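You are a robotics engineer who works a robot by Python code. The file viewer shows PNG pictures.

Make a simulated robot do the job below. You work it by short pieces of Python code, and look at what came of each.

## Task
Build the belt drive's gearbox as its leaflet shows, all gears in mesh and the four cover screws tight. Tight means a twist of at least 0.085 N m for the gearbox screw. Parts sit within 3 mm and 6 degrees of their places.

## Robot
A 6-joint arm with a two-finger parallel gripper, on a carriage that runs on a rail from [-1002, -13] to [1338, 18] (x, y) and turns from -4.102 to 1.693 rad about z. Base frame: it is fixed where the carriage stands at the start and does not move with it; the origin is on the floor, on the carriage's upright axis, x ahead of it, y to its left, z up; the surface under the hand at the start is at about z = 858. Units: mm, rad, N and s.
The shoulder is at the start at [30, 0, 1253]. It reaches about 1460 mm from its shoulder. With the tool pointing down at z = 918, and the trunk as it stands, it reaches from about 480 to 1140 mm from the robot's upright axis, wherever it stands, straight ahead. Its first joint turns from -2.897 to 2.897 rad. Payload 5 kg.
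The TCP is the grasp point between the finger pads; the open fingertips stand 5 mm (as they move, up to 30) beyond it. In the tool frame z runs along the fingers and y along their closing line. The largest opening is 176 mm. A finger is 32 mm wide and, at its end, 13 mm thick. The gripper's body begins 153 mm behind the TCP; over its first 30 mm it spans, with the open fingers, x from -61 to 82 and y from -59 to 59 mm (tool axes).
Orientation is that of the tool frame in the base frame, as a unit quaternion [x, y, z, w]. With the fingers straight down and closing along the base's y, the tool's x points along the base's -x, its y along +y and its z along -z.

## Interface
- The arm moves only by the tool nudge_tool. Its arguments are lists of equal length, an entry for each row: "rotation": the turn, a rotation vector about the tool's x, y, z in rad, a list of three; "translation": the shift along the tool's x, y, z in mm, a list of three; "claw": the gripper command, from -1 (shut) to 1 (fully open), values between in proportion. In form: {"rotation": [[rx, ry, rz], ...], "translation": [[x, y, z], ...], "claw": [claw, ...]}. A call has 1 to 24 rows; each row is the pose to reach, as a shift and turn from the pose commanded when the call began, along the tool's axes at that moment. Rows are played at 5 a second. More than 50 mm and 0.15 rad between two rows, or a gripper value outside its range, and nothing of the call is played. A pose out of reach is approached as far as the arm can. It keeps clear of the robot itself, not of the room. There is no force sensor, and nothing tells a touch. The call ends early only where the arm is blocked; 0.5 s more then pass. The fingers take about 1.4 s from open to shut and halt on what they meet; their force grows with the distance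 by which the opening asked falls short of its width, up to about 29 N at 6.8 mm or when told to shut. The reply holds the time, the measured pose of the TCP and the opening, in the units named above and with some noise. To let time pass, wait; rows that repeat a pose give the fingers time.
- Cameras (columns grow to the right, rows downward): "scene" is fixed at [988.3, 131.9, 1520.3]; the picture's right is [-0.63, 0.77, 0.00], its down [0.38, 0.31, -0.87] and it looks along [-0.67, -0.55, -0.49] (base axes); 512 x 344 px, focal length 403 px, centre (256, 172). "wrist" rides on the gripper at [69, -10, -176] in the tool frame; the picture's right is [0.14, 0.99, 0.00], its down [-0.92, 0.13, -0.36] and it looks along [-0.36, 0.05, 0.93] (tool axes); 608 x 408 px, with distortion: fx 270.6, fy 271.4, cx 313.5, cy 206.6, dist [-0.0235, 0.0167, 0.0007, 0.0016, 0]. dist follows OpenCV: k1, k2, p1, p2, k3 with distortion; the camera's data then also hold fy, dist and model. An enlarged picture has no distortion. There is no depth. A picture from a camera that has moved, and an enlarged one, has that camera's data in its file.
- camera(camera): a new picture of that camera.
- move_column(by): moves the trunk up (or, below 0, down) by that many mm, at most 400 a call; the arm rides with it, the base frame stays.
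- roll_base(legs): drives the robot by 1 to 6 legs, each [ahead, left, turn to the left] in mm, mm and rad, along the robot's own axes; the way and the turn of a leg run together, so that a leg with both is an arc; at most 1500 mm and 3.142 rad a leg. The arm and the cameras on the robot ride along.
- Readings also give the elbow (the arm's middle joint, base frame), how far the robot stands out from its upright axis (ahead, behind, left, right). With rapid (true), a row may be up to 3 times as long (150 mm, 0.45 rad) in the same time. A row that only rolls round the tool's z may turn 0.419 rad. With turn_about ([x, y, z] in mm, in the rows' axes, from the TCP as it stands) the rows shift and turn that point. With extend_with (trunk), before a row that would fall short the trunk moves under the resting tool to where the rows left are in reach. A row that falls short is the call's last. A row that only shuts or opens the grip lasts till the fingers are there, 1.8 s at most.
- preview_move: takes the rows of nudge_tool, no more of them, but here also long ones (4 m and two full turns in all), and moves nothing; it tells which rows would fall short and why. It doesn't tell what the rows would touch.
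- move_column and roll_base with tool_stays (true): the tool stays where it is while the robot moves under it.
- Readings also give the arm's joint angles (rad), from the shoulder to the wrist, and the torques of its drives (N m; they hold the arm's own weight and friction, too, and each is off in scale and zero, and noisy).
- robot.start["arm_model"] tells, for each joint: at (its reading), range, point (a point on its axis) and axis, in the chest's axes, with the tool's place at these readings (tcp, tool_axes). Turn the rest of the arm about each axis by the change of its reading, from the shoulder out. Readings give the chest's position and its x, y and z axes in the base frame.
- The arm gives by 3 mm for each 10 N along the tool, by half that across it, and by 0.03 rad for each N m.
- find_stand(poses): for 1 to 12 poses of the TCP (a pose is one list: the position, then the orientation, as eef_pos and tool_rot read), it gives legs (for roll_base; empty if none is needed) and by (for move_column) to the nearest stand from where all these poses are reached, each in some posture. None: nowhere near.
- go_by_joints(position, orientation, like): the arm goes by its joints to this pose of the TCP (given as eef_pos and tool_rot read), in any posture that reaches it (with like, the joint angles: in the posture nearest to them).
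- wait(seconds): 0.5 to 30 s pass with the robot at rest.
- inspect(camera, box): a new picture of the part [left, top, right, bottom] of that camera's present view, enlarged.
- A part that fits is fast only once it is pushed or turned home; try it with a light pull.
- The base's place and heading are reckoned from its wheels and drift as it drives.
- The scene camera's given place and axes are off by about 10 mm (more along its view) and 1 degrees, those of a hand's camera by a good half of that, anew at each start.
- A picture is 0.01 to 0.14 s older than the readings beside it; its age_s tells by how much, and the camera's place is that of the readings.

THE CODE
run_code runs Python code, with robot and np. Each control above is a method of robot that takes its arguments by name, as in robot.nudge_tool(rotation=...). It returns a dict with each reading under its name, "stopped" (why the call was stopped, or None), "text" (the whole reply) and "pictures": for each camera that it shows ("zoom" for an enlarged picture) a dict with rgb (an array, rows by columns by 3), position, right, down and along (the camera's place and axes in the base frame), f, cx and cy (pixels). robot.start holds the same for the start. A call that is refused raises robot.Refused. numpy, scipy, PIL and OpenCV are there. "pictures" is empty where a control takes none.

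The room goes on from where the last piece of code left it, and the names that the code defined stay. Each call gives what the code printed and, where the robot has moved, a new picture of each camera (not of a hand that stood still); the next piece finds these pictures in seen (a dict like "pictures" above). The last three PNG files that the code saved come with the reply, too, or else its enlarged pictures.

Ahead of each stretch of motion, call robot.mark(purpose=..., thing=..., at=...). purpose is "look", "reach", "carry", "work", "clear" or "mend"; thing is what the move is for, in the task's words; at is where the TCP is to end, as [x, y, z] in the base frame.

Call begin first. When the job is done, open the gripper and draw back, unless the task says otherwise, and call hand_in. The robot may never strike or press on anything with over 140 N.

Request:
begin()

```text
The code runs in /workdir/runs/start0.
time_s: 0.0
eef_pos: [-56.4, -648.6, 1125.9]
tool_rot: [0.0, 1.0, 0.0, 0.001]
grip_width: 175.9
joint angles: [1.703, 0.476, 0.0, 2.026, 0.0, 0.639, -1.703]
joint torques: [4.84, -49.52, 2.94, -18.74, 0.08, -0.17, -0.02]
elbow: [-14.1, -336.9, 1807.7]
trunk travel left (down, up): [-220.0, 130.0]
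robot x, y, heading: [-1.6, 1.8, -0.002]
stands out: [1569.0, 1234.0, 290.0, 769.0]
chest position: [0.5, -0.3, 1252.4]
chest axes: [[1.0, 0.0, 0.0], [0.0, 1.0, 0.0], [0.0, 0.0, 1.0]]
at 0 s; pictures: scene, wrist
```

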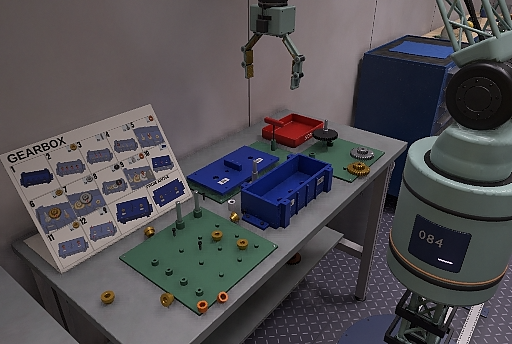

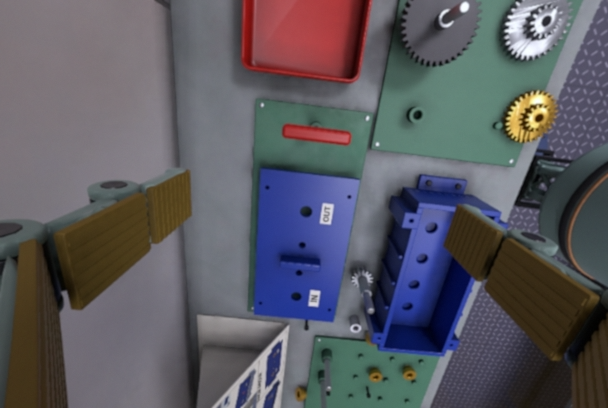

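```python
print(robot.start.keys())
for k,v in robot.start.items():
    if k not in('pictures',): print(k, v)
for k,p in robot.start['pictures'].items():
    print(k,{a:b for a,b in p.items() if a!='rgb'})
r=robot.inspect(camera='scene',box=[0,95,200,280])
from PIL import Image
Image.fromarray(r['pictures']['zoom']['rgb']).save('a.png')
print({a:b for a,b in r['pictures']['zoom'].items() if a!='rgb'}, r['pictures']['zoom']['rgb'].shape)
```

```text
dict_keys(['stopped', 'text', 'time_s', 'eef_pos', 'tool_rot', 'grip_width', 'joint angles', 'joint torques', 'elbow', 'trunk travel left (down, up)', 'robot x, y, heading', 'stands out', 'chest position', 'chest axes', 'pictures', 'arm_model'])
stopped None
text time_s: 0.0
eef_pos: [-56.4, -648.6, 1125.9]
tool_rot: [0.0, 1.0, 0.0, 0.001]
grip_width: 175.9
joint angles: [1.703, 0.476, 0.0, 2.026, 0.0, 0.639, -1.703]
joint torques: [4.84, -49.52, 2.94, -18.74, 0.08, -0.17, -0.02]
elbow: [-14.1, -336.9, 1807.7]
trunk travel left (down, up): [-220.0, 130.0]
robot x, y, heading: [-1.6, 1.8, -0.002]
stands out: [1569.0, 1234.0, 290.0, 769.0]
chest position: [0.5, -0.3, 1252.4]
chest axes: [[1.0, 0.0, 0.0], [0.0, 1.0, 0.0], [0.0, 0.0, 1.0]]
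time_s 0.0
eef_pos [-56.4, -648.6, 1125.9]
tool_rot [0.0, 1.0, 0.0, 0.001]
grip_width 175.9
joint angles [1.703, 0.476, 0.0, 2.026, 0.0, 0.639, -1.703]
joint torques [4.84, -49.52, 2.94, -18.74, 0.08, -0.17, -0.02]
elbow [-14.1, -336.9, 1807.7]
trunk travel left (down, up) [-220.0, 130.0]
robot x, y, heading [-1.6, 1.8, -0.002]
stands out [1569.0, 1234.0, 290.0, 769.0]
chest position [0.5, -0.3, 1252.4]
chest axes [[1.0, 0.0, 0.0], [0.0, 1.0, 0.0], [0.0, 0.0, 1.0]]
arm_model {'at': [1.70362, 0.47717, 0.0, 2.02633, -0.00017, 0.63809, -1.70362], 'range': [[-2.86234, 2.86234], [-1.46608, 2.05949], [0.0, 0.0], [0.03491, 2.56563], [-2.86234, 2.86234], [-2.00713, 2.00713], [-3.00197, 3.00197]], 'point': [[30.0, 0.0, -178.0], [30.0, 0.0, 0.0], [18.2, -88.7, 173.1], [-14.8, -335.3, 556.4], [-31.5, -460.0, 462.3], [-56.7, -648.9, 205.3], [-56.7, -648.9, 135.3]], 'axis': [[0.0, 0.0, -1.0], [0.9912, -0.1324, 0.0], [0.0, 0.0, 0.0], [0.9912, -0.1324, 0.0], [-0.0789, -0.5904, -0.8033], [0.9912, -0.1323, -0.0001], [0.0, 0.0001, -1.0]], 'slides': [False, False, False, False, False, False, False], 'tcp': [-56.7, -648.9, -127.7], 'tool_axes': [[-1.0, -0.0001, 0.0], [-0.0001, 1.0, 0.0001], [0.0, 0.0001, -1.0]]}
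scene {'position': array([ 988.3,  131.9, 1520.3]), 'right': array([-0.6348,  0.7727,  0.    ]), 'down': array([ 0.3811,  0.3131, -0.8699]), 'along': array([-0.6721, -0.5522, -0.4933]), 'f': 403.4, 'cx': 256.0, 'cy': 172.0, 'age_s': 0.018}
wrist {'position': array([-126.4, -657.7, 1301.3]), 'right': array([-0.1391,  0.9903,  0.0018]), 'down': array([0.9232, 0.1291, 0.3621]), 'along': array([ 0.3583,  0.052 , -0.9321]), 'f': 270.6, 'cx': 313.5, 'cy': 206.6, 'fy': 271.4, 'dist': array([-0.0235,  0.0167,  0.0007,  0.0016,  0.    ]), 'model': 'radial', 'age_s': 0.018}
{'position': array([ 988.3,  131.9, 1520.3]), 'right': array([-0.6348,  0.7727,  0.    ]), 'down': array([ 0.3811,  0.3131, -0.8699]), 'along': array([-0.6721, -0.5522, -0.4933]), 'f': 750.2, 'cx': 476.0, 'cy': 143.2, 'age_s': 0.018} (344, 512, 3)
at 0 s; pictures: a.png
```

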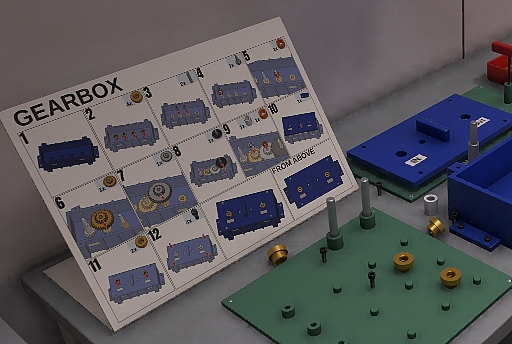

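```python
def zoom(cam,box,name=None,scale=2):
    r=robot.inspect(camera=cam,box=box)
    p=r['pictures']['zoom']
    if name:
        im=Image.fromarray(p['rgb']); im=im.resize((int(im.width*scale),int(im.height*scale)),Image.LANCZOS); im.save(name)
    return p
z=zoom('scene',[5,135,90,192],'a.png')
z=zoom('scene',[70,112,155,169],'b.png')
z=zoom('scene',[20,175,105,232],'c.png')
```

```text
at 0 s; pictures: a.png, b.png, c.png
```

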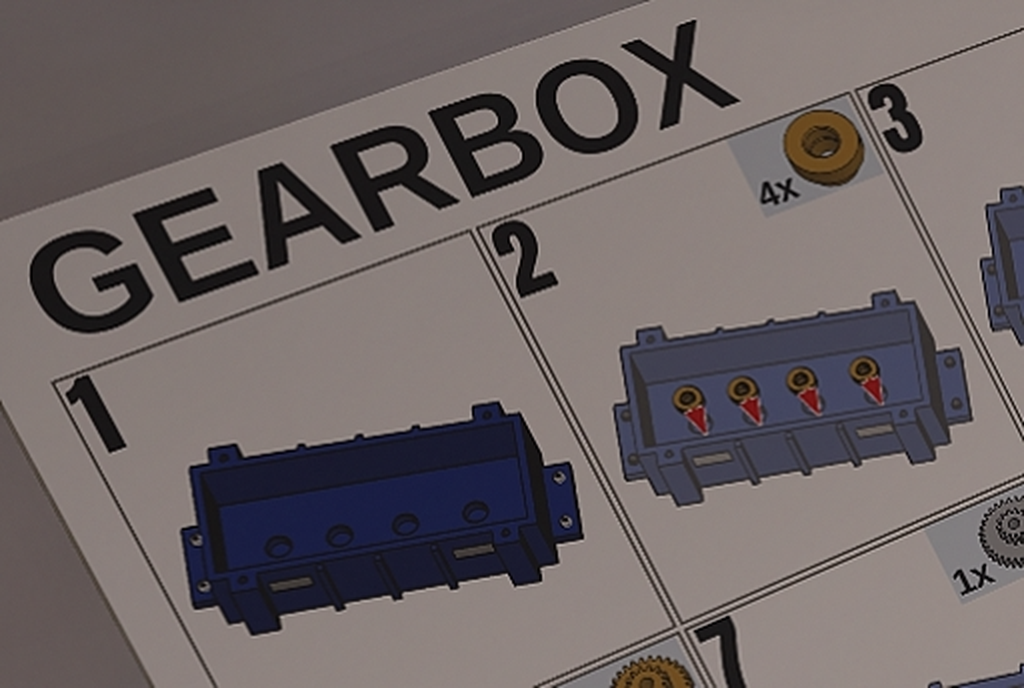

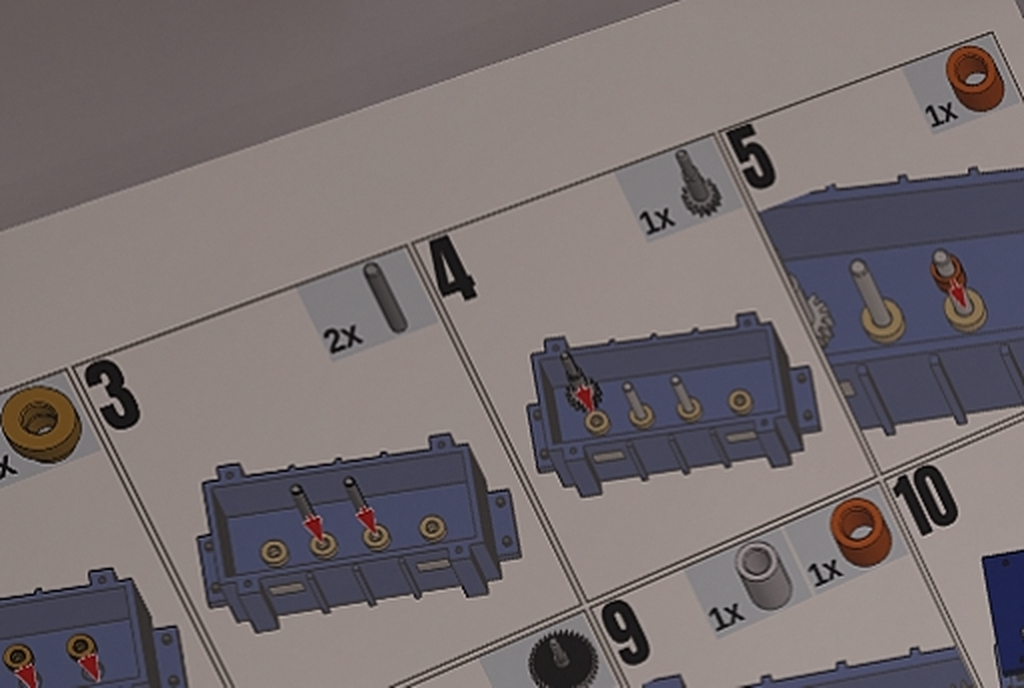

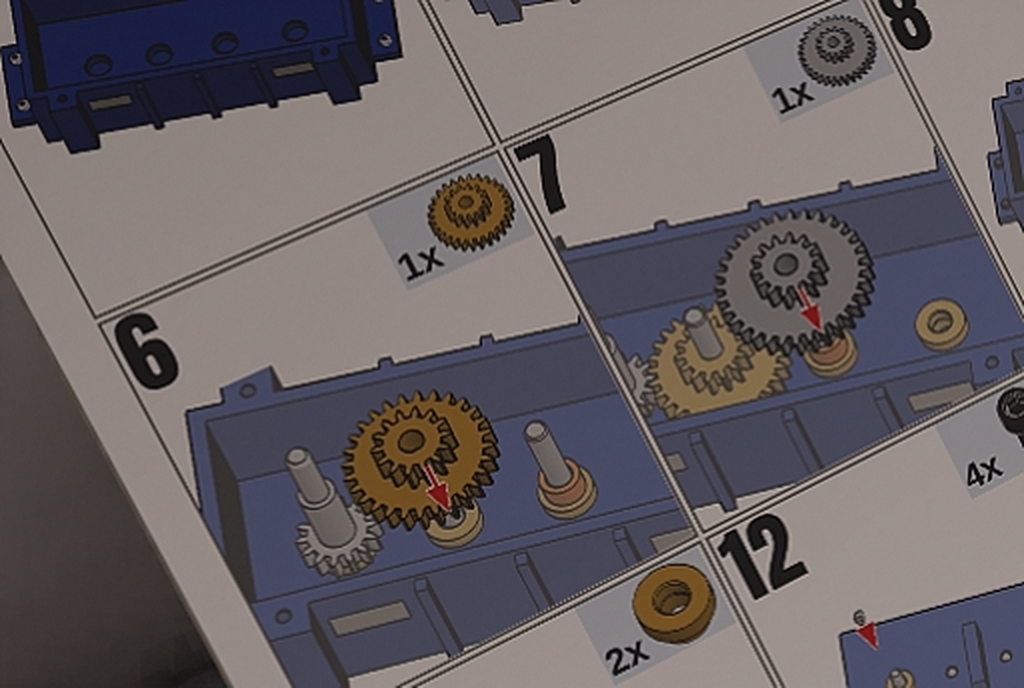

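```python
z=zoom('scene',[90,145,175,202],'a.png')
z=zoom('scene',[40,212,125,269],'b.png')
z=zoom('scene',[105,170,190,227],'c.png')
```

```text
at 0 s; pictures: a.png, b.png, c.png
```

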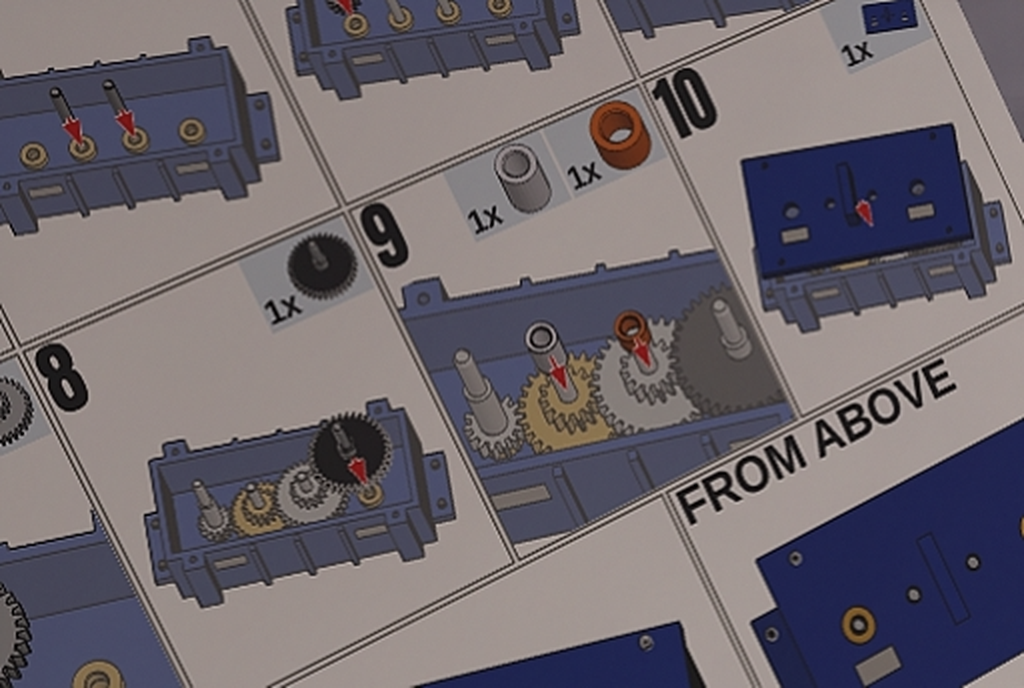

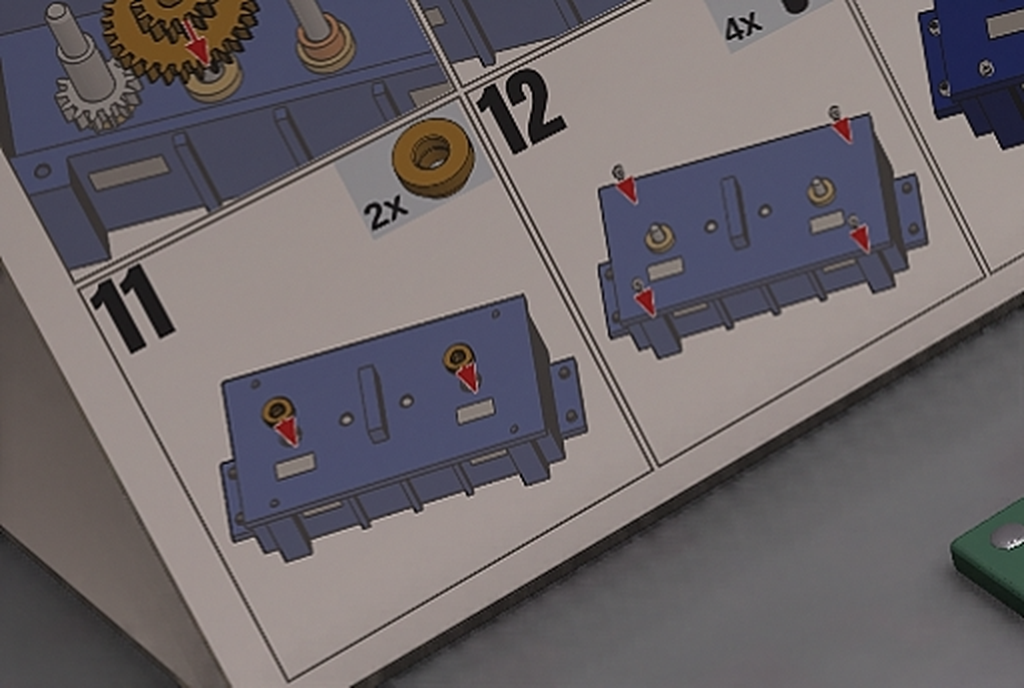

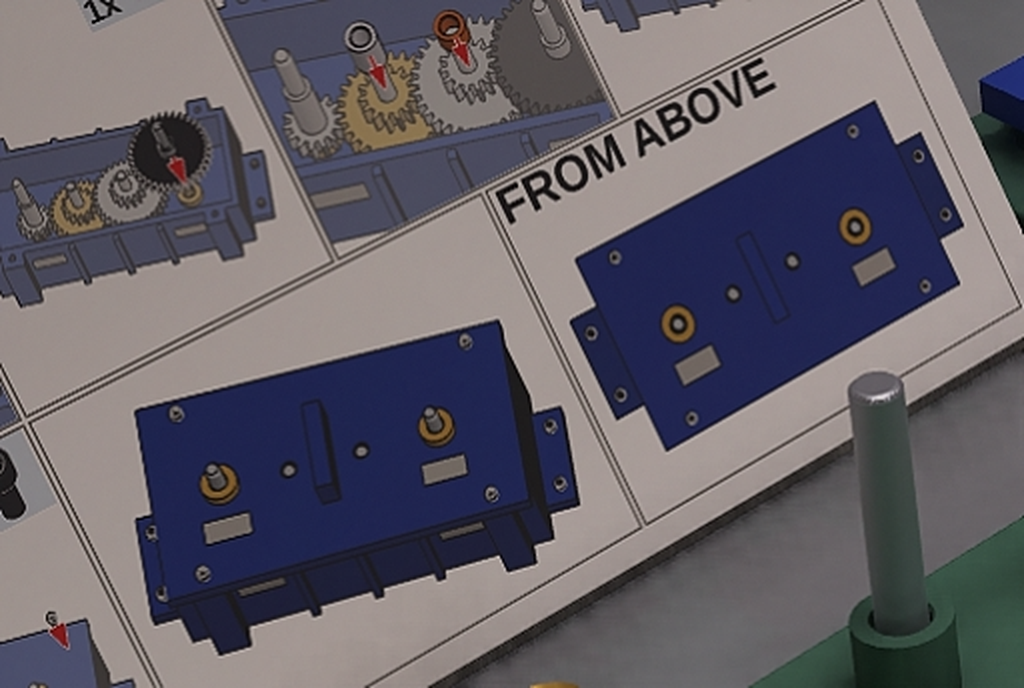

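```python
z=zoom('scene',[90,190,290,324],'a.png')
z=zoom('scene',[180,130,340,237],'b.png')
z=zoom('scene',[255,100,395,194],'c.png')
```

```text
at 0 s; pictures: a.png, b.png, c.png
```

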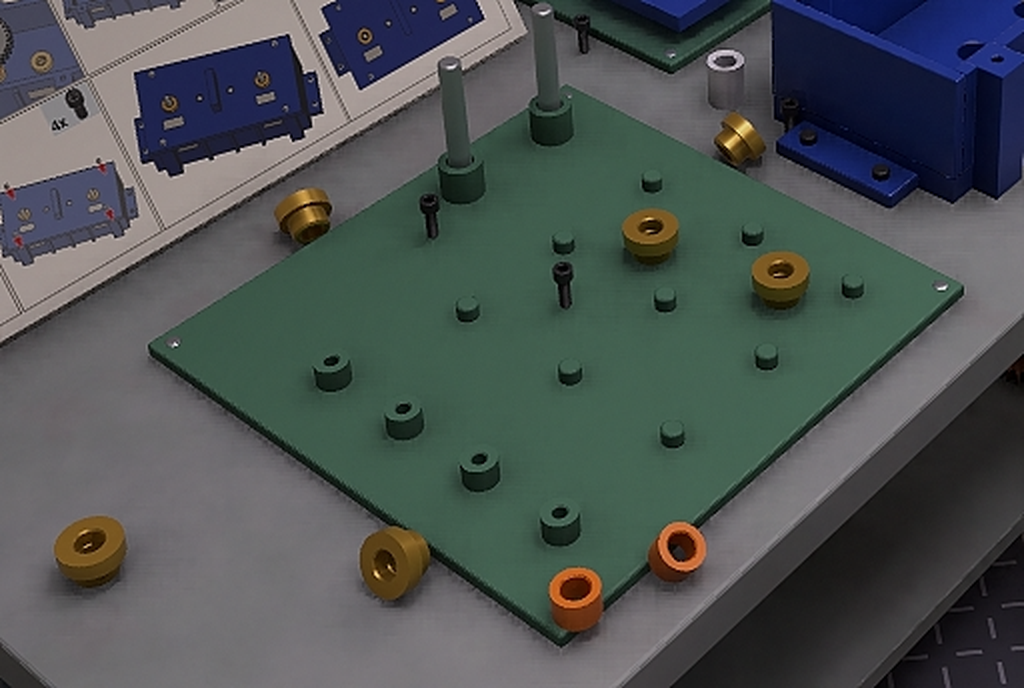

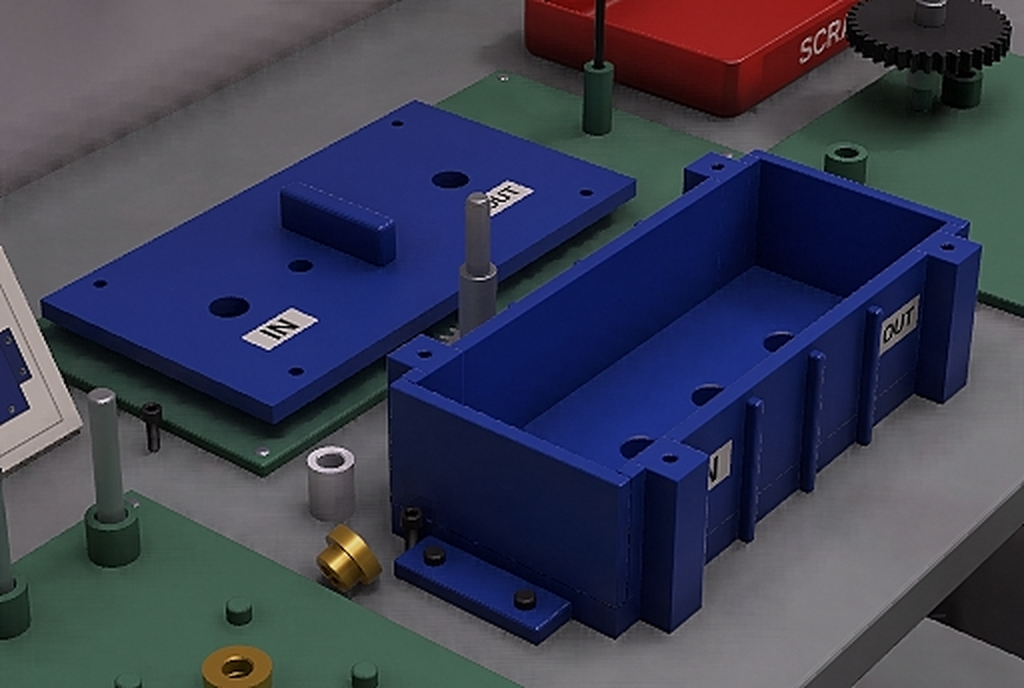

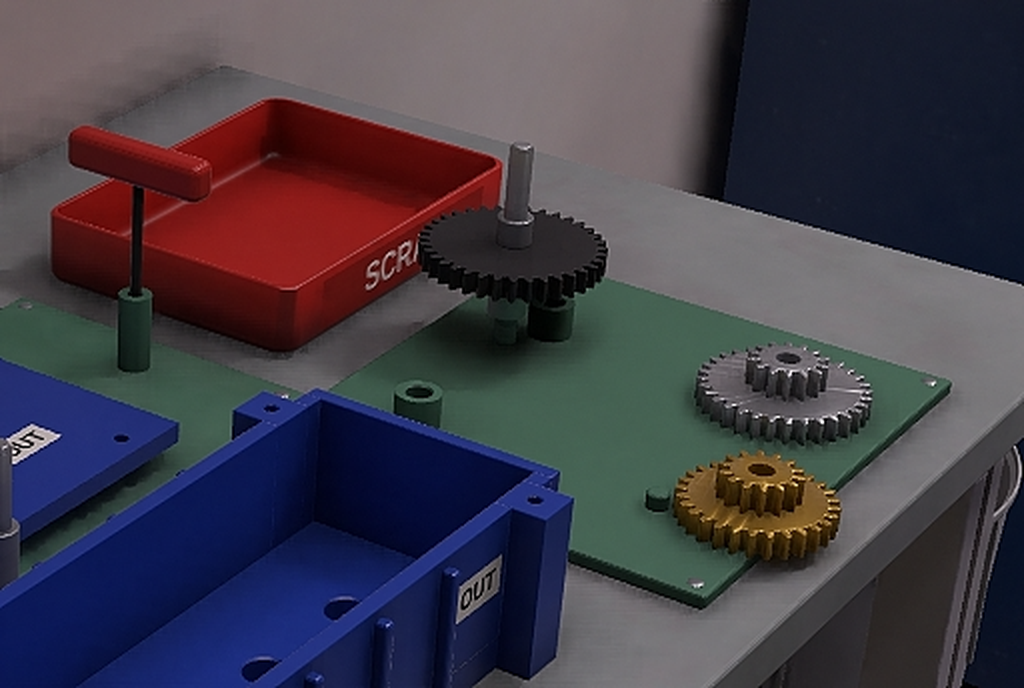

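```python
z=zoom('wrist',[280,250,480,384],'a.png')
z=zoom('wrist',[370,0,600,154],'b.png')
z=zoom('wrist',[230,90,530,290],'c.png')
```

```text
at 0 s; pictures: a.png, b.png, c.png
```

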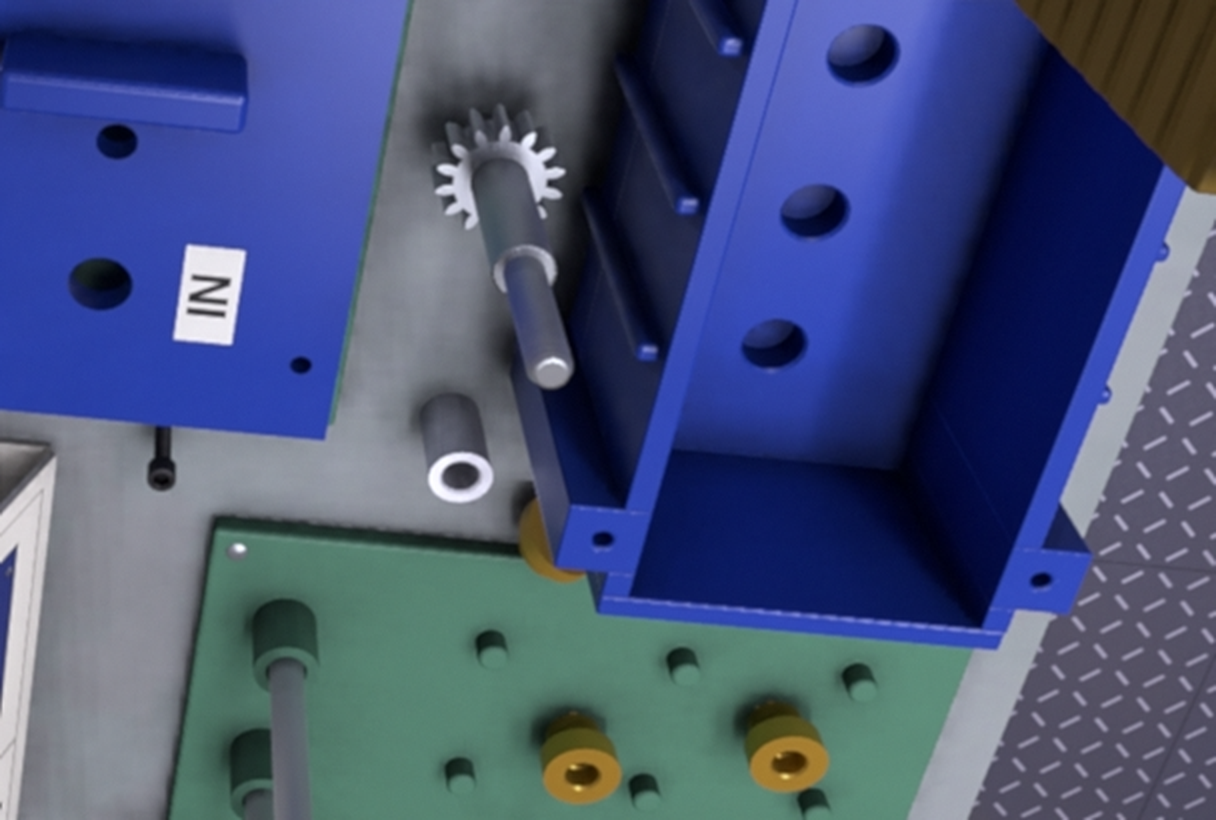

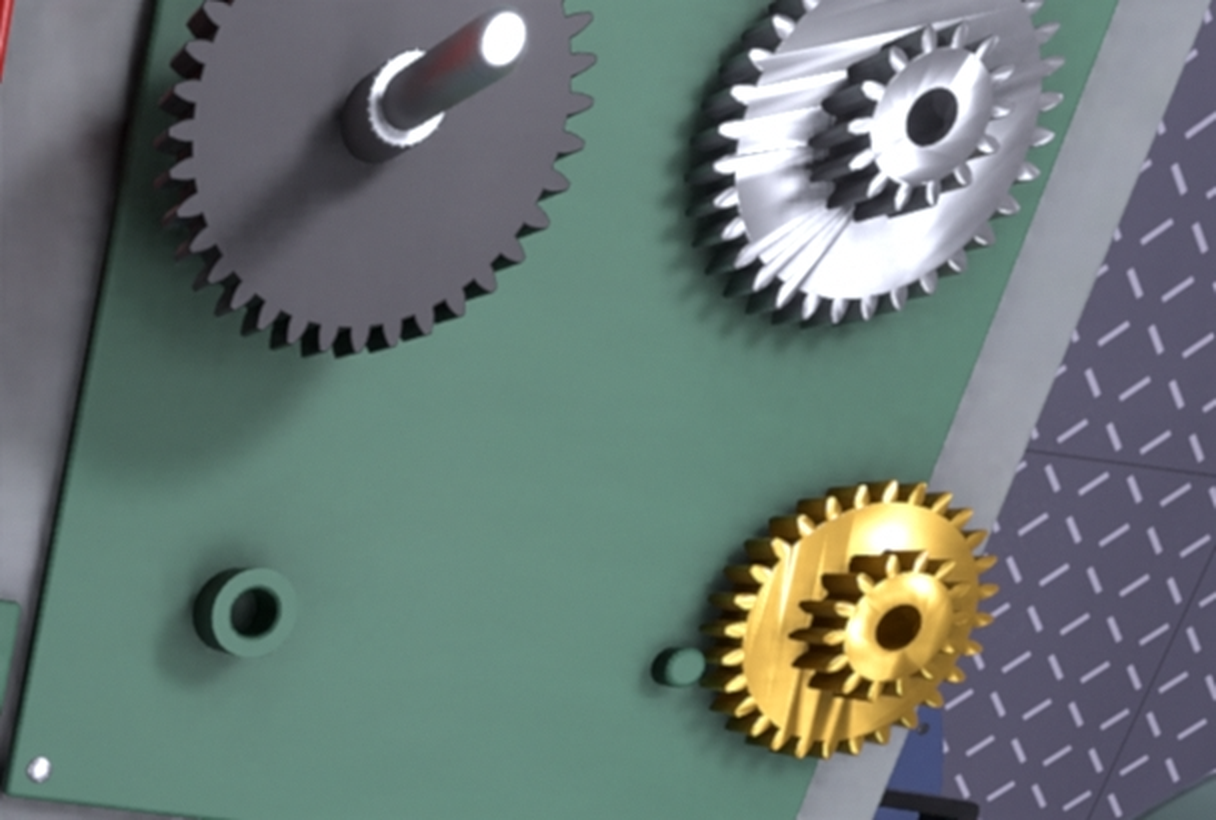

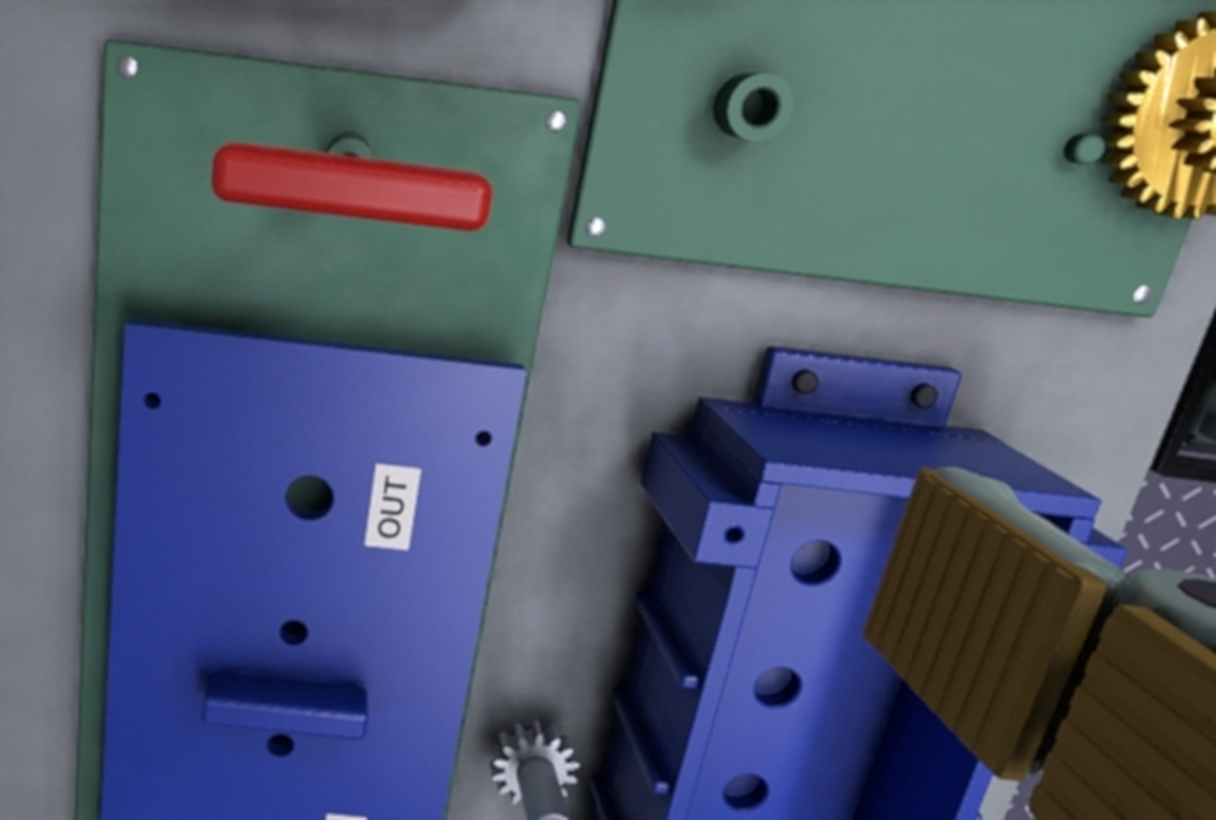

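```python
z=zoom('scene',[150,272,240,332],'a.png')
z=zoom('scene',[195,183,270,233],'b.png')
z=zoom('scene',[135,205,225,265],'c.png')
```

```text
at 0 s; pictures: a.png, b.png, c.png
```

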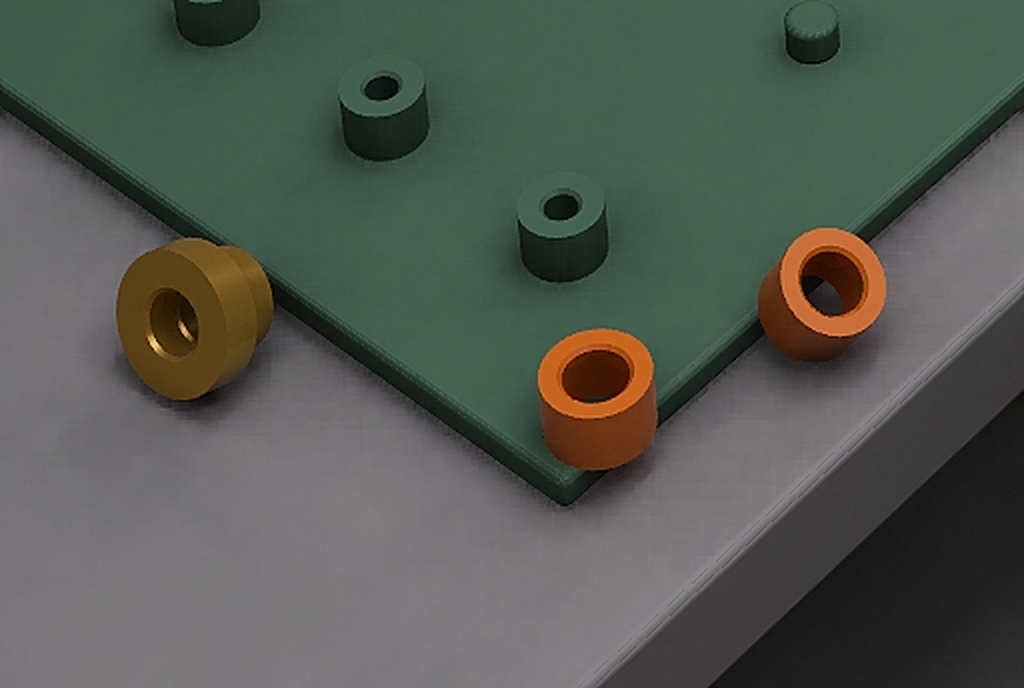

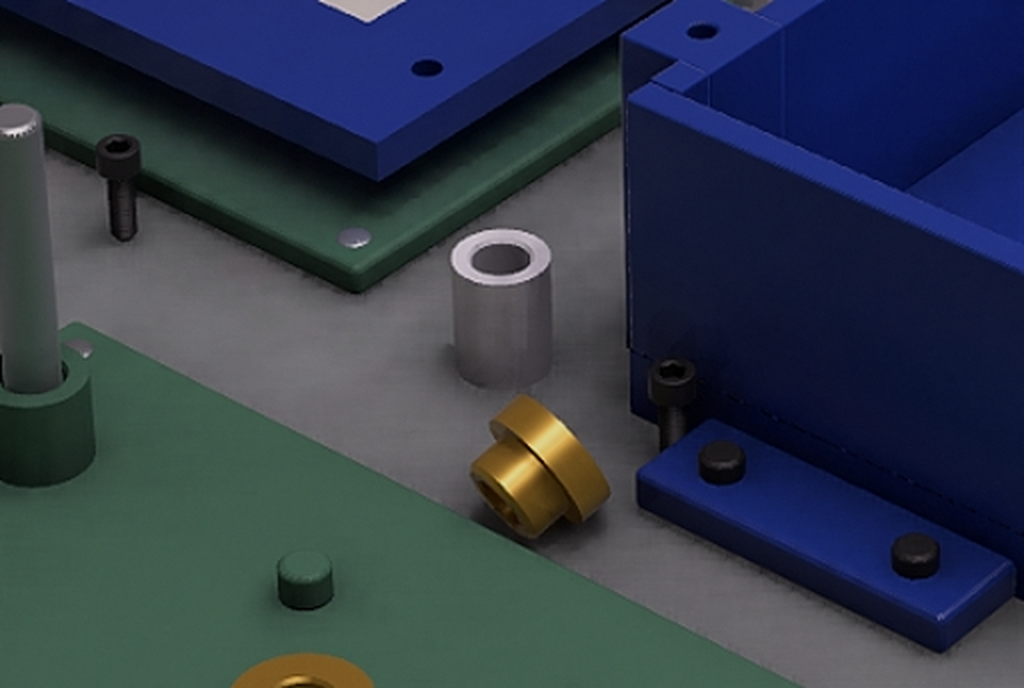

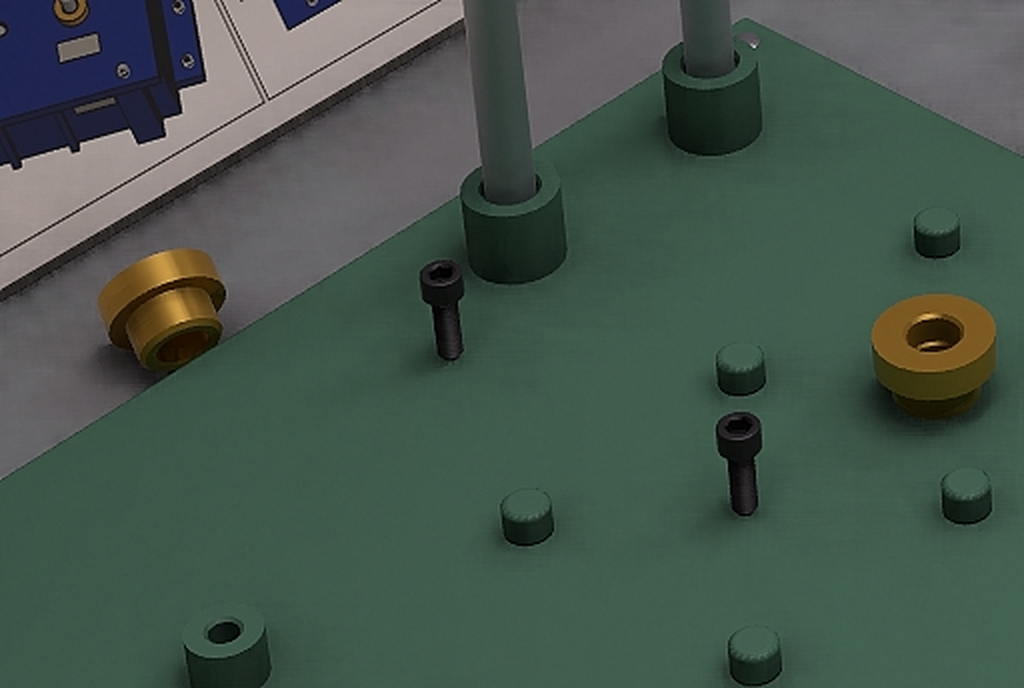

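```python
import time, cv2
from scipy.spatial.transform import Rotation as Rot
from scipy.optimize import least_squares
np.set_printoptions(precision=3,suppress=True,linewidth=150)
t=time.time()
r=robot.inspect(camera='wrist',box=[300,250,400,317]); print(time.time()-t); print(r.keys()); print(r['text']); print({a:b for a,b in r['pictures']['zoom'].items() if a!='rgb'}, r['pictures']['zoom']['rgb'].shape)
for i in range(6):
    r=robot.camera(camera='wrist'); p=r['pictures']['wrist']; print(p['position'],p['right'],p['along'], r.get('eef_pos'), r.get('tool_rot'))
print(r['text'])
def CR(p):
    return np.array(p['position'],float), np.array([p['right'],p['down'],p['along']],float).T
def ray(p,uv):
    C,R=CR(p); d=R@np.array([(uv[0]-p['cx'])/p['f'],(uv[1]-p['cy'])/p.get('fy',p['f']),1]); return C,d/np.linalg.norm(d)
def onz(p,uv,z):
    C,d=ray(p,uv); return C+d*(z-C[2])/d[2]
def proj(p,X):
    C,R=CR(p); q=(np.asarray(X,float)-C)@R
    return np.stack([q[...,0]/q[...,2]*p['f']+p['cx'],q[...,1]/q[...,2]*p.get('fy',p['f'])+p['cy']],-1)
```

```text
1.2383522987365723
dict_keys(['stopped', 'text', '6.06 times; it has an f, cx and cy of its own', 'pictures'])
6.06 times; it has an f, cx and cy of its own
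{'position': array([-126.4, -657.7, 1301.3]), 'right': array([-0.139,  0.99 ,  0.002]), 'down': array([0.923, 0.129, 0.362]), 'along': array([ 0.358,  0.052, -0.932]), 'f': 1640.3, 'cx': 82.3, 'cy': -261.1, 'age_s': 0.018} (410, 608, 3)
[-126.4 -657.7 1301.3] [-0.139  0.99   0.002] [ 0.358  0.052 -0.932] None None
[-126.4 -657.7 1301.3] [-0.139  0.99   0.002] [ 0.358  0.052 -0.932] None None
[-126.4 -657.7 1301.3] [-0.139  0.99   0.002] [ 0.358  0.052 -0.932] None None
[-126.4 -657.7 1301.3] [-0.139  0.99   0.002] [ 0.358  0.052 -0.932] None None
[-126.4 -657.7 1301.3] [-0.139  0.99   0.002] [ 0.358  0.052 -0.932] None None
[-126.4 -657.7 1301.3] [-0.139  0.99   0.002] [ 0.358  0.052 -0.932] None None
taken
at 0 s; pictures: 018_zoom.png
```

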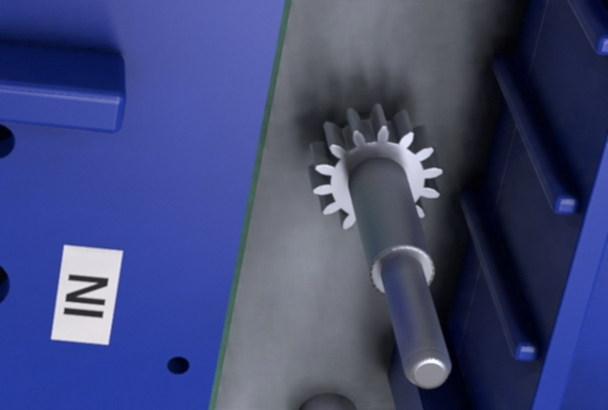

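```python
import pickle
def mosaic(cam,box,zf=6.0):
    W,H=(512,344) if cam=='scene' else (608,408)
    tw,th=W/zf,H/zf
    l,t,r_,b=box
    nx=max(1,int(np.ceil((r_-l-tw)/(tw*0.9)))+1); ny=max(1,int(np.ceil((b-t-th)/(th*0.9)))+1)
    tiles=[]
    for y in np.linspace(t,max(t,b-th),ny):
        for x in np.linspace(l,max(l,r_-tw),nx):
            x0=int(round(min(max(x,0),W-tw)));y0=int(round(min(max(y,0),H-th)))
            bx=[x0,y0,min(W,x0+int(round(tw))),min(H,y0+int(round(th)))]
            tiles.append(robot.inspect(camera=cam,box=bx)['pictures']['zoom'])
    f=tiles[0]['f']
    ext=np.array([[(0-p['cx'])/p['f'],(0-p['cy'])/p['f'],(p['rgb'].shape[1]-p['cx'])/p['f'],(p['rgb'].shape[0]-p['cy'])/p['f']] for p in tiles])*f
    cx=-ext[:,0].min();cy=-ext[:,1].min();w=int(np.ceil(ext[:,2].max()+cx));h=int(np.ceil(ext[:,3].max()+cy))
    acc=np.zeros((h,w,3),np.float32);ws=np.zeros((h,w),np.float32)
    for p in tiles:
        s=f/p['f']; M=np.array([[s,0,cx-0.5+(0.5-p['cx'])*s],[0,s,cy-0.5+(0.5-p['cy'])*s]])
        hh,ww=p['rgb'].shape[:2]
        wy=np.minimum(np.arange(hh)+1,hh-np.arange(hh)).clip(0,20);wx=np.minimum(np.arange(ww)+1,ww-np.arange(ww)).clip(0,20)
        wt=cv2.warpAffine((wy[:,None]*wx[None]).astype(np.float32),M,(w,h))
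        acc+=cv2.warpAffine(p['rgb'].astype(np.float32),M,(w,h),flags=cv2.INTER_CUBIC,borderMode=cv2.BORDER_REPLICATE)*wt[...,None];ws+=wt
    out={k:tiles[0][k] for k in('position','right','down','along')}
    out.update(rgb=(acc/np.maximum(ws,1e-6)[...,None]).clip(0,255).astype(np.uint8),f=f,cx=cx,cy=cy,cam=cam)
    return out
t=time.time()
S0=mosaic('scene',[80,50,400,330]); print(time.time()-t,S0['rgb'].shape)
W0=mosaic('wrist',[220,0,608,408]); print(time.time()-t,W0['rgb'].shape)
pickle.dump((S0,W0),open('m0.pkl','wb'))
def ortho(p,z,xr,yr,s=1.5):
    xs=np.arange(xr[1],xr[0],-1/s); ys=np.arange(yr[0],yr[1],1/s)
    X=np.stack(list(np.meshgrid(xs,ys))+[np.full((len(ys),len(xs)),z)],-1)
    uv=(proj(p,X)-0.5).astype(np.float32)
    im=cv2.remap(p['rgb'],uv[...,0],uv[...,1],cv2.INTER_LINEAR)
    return im
def grid(im,xr,yr,s,step=50):
    im=im.copy()
    for x in range(int(np.ceil(xr[0]/step)*step),int(xr[1]),step):
        c=int((xr[1]-x)*s); cv2.line(im,(c,0),(c,12),(255,255,0),1); cv2.putText(im,str(x),(c-14,24),0,0.4,(255,255,0),1)
        for y in range(int(np.ceil(yr[0]/step)*step),int(yr[1]),step):
            cv2.drawMarker(im,(c,int((y-yr[0])*s)),(255,255,0),cv2.MARKER_CROSS,5)
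    for y in range(int(np.ceil(yr[0]/step)*step),int(yr[1]),step):
        cv2.putText(im,str(y),(0,int((y-yr[0])*s)+4),0,0.4,(255,255,0),1)
    return im
def save(im,n): Image.fromarray(im).save(n)
xr=(-420,600);yr=(-880,-330)
save(grid(ortho(S0,858,xr,yr),xr,yr,1.5),'a.png');save(grid(ortho(W0,858,xr,yr),xr,yr,1.5),'b.png')
```

```text
30.863035917282104 (1688, 1928, 3)
88.72237372398376 (2429, 2308, 3)
at 0 s; pictures: a.png, b.png
```

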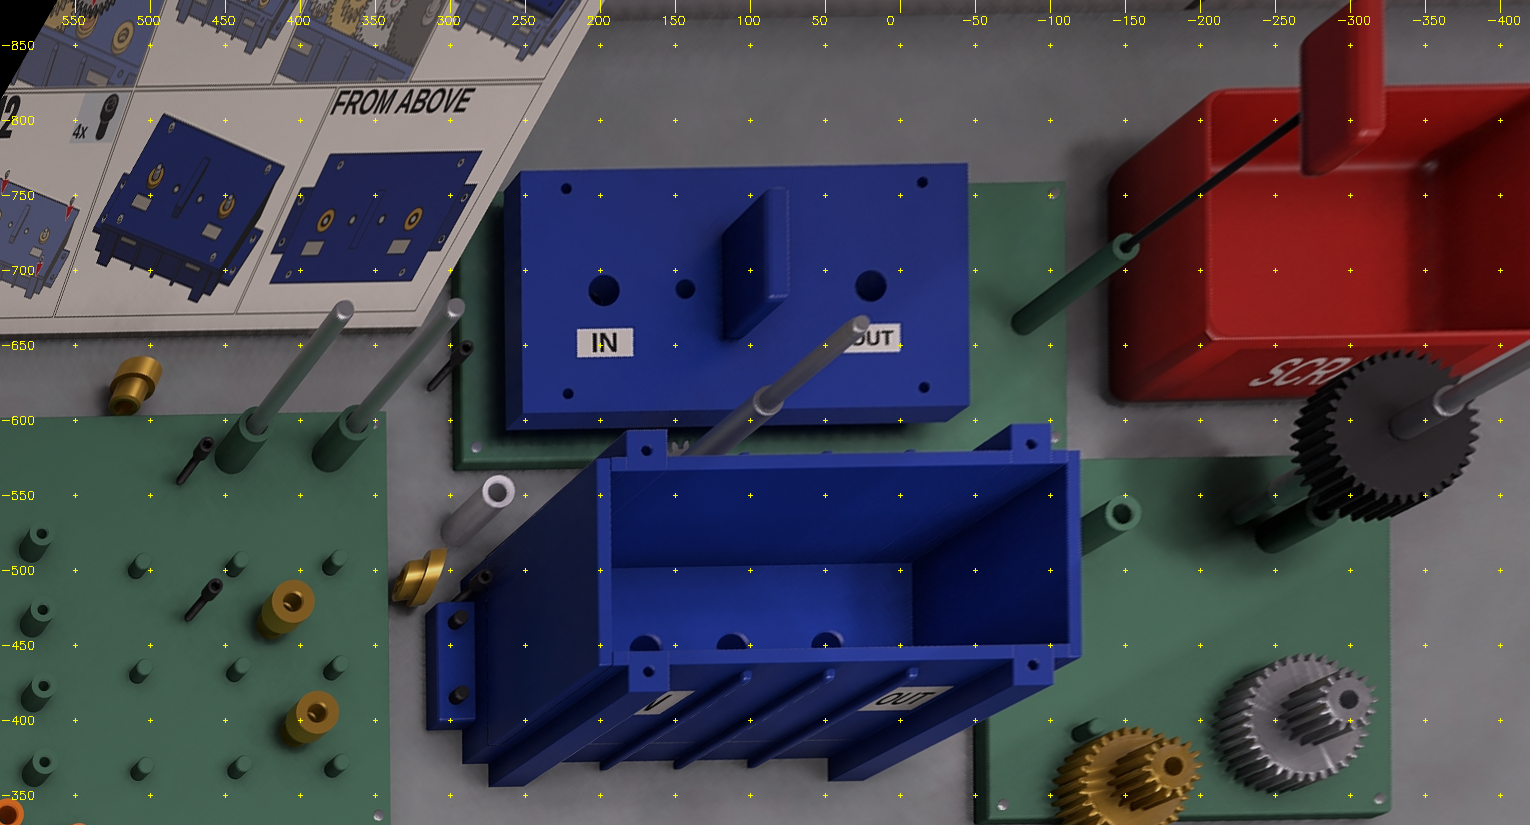

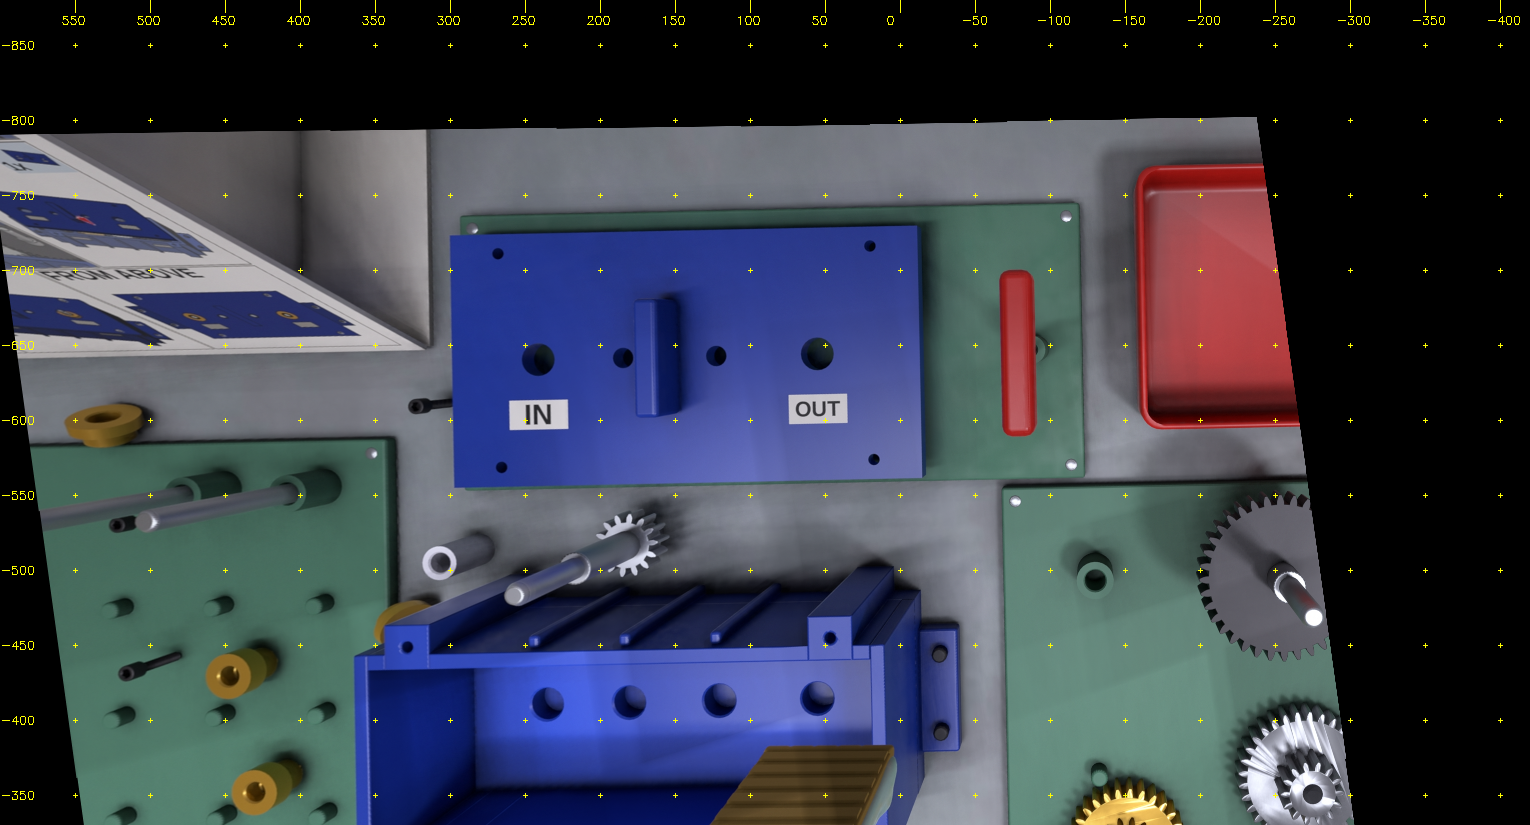

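```python
def o2n(p,uv,xr=(-420,600),yr=(-880,-330),s=1.5,z=858):
    X=np.array([xr[1]-uv[0]/s,yr[0]+uv[1]/s,z]); q=proj(p,X); return np.array([(q[0]-p['cx'])/p['f'],(q[1]-p['cy'])/p['f']])
M={'cIN':((604,290),(538,359)),'cOUT':((870,286),(817,354)),'cA1':((685,289),(623,357)),
'cs1':((566,188),(498,253)),'cs2':((922,182),(870,246)),'cs3':((568,393),(501,467)),'cs4':((924,387),(874,459)),
'l1':((646,450),(407,647)),'l2':((1032,443),(830,637)),'h1':((646,648),(548,704)),'h2':((732,646),(629,702)),'h3':((828,644),(719,700)),
'rv1':((1055,193),(1066,216)),'rv2':((1055,438),(1071,464)),'hold':((1122,513),(1095,580)),'ssp':((498,491),(439,563)),
'b1':((293,601),(229,676)),'b2':((317,712),(255,792)),'ax1':((455,307),(147,522)),'ins':((861,323),(514,595)),'sg':((1349,700),(1312,794)),
'scr1':((467,347),(415,406)),'scr2':((215,585),(126,674)),'scr3':((206,443),(117,525))}
names=list(M)
obsS=np.array([o2n(S0,M[n][0]) for n in names]);obsW=np.array([o2n(W0,M[n][1]) for n in names])
def pert(C,R,d): return C+R@d[:3], R@Rot.from_rotvec(d[3:]).as_matrix()
def pn(C,R,X):
    q=(X-C)@R; return q[...,:2]/q[...,2:]
def tri(rays):
    A=np.zeros((3,3));b=np.zeros(3)
    for C,d in rays:
        P=np.eye(3)-np.outer(d,d)/(d@d);A+=P;b+=P@C
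    return np.linalg.solve(A,b)
Cs,Rs=CR(S0);Cw,Rw=CR(W0)
X0=np.array([tri([(Cs,Rs@np.r_[a,1]),(Cw,Rw@np.r_[b,1])]) for a,b in zip(obsS,obsW)])
def res(v):
    X=v[12:].reshape(-1,3)
    a=(pn(*pert(Cs,Rs,v[:6]),X)-obsS)*1100/0.5;b=(pn(*pert(Cw,Rw,v[6:12]),X)-obsW)*500/0.5
    zc=X[:7,2]-X[:7,2].mean()
    return np.r_[a.ravel(),b.ravel(),v[:3]/[6,6,10],v[3:6]/0.012,v[6:9]/4,v[9:12]/0.007,zc/0.2,(X[7,2]-X[8,2])/0.2]
o=least_squares(res,np.r_[np.zeros(12),X0.ravel()])
print(o.cost,o.x[:12]); 
P0=dict(zip(names,o.x[12:].reshape(-1,3)))
for n in names: print(n,P0[n])
dS=o.x[:6].copy();dW=o.x[6:12].copy()
def corr(p,d):
    C,R=pert(*CR(p),d); q=dict(p); q.update(position=C,right=R[:,0],down=R[:,1],along=R[:,2]); return q
xr=(250,800);yr=(-700,-250)
save(grid(ortho(corr(S0,dS),858,xr,yr,2.5),xr,yr,2.5),'a.png')
```

```text
1248.46888057635 [ -2.044  34.468  41.799   0.06    0.03    0.01   -0.101   4.194 -16.205  -0.061   0.075   0.014]
cIN [ 219.999 -606.446  941.435]
cOUT [  49.655 -612.824  941.549]
cA1 [ 167.646 -608.773  941.392]
cs1 [ 240.242 -668.819  941.52 ]
cs2 [  16.425 -675.457  941.862]
cs3 [ 247.858 -540.77   941.485]
cs4 [  17.208 -551.482  941.444]
l1 [ 266.001 -452.856  984.776]
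l2 [  27.007 -466.885  984.488]
h1 [ 219.173 -387.924  944.95 ]
h2 [ 166.925 -390.816  944.871]
h3 [ 109.542 -393.835  945.003]
rv1 [ -95.015 -693.122  932.714]
rv2 [ -98.42  -545.25   923.274]
hold [-113.959 -480.381  937.469]
ssp [ 294.32  -479.873  940.306]
b1 [ 431.914 -404.981  947.112]
b2 [ 423.047 -335.234  949.815]
ax1 [ 386.335 -519.894  998.628]
ins [ 176.412 -496.826 1010.373]
sg [-243.287 -358.666  945.027]
scr1 [ 303.744 -574.845  936.909]
scr2 [ 485.895 -406.818  955.217]
scr3 [ 482.591 -496.938  951.355]
at 0 s; pictures: a.png
```

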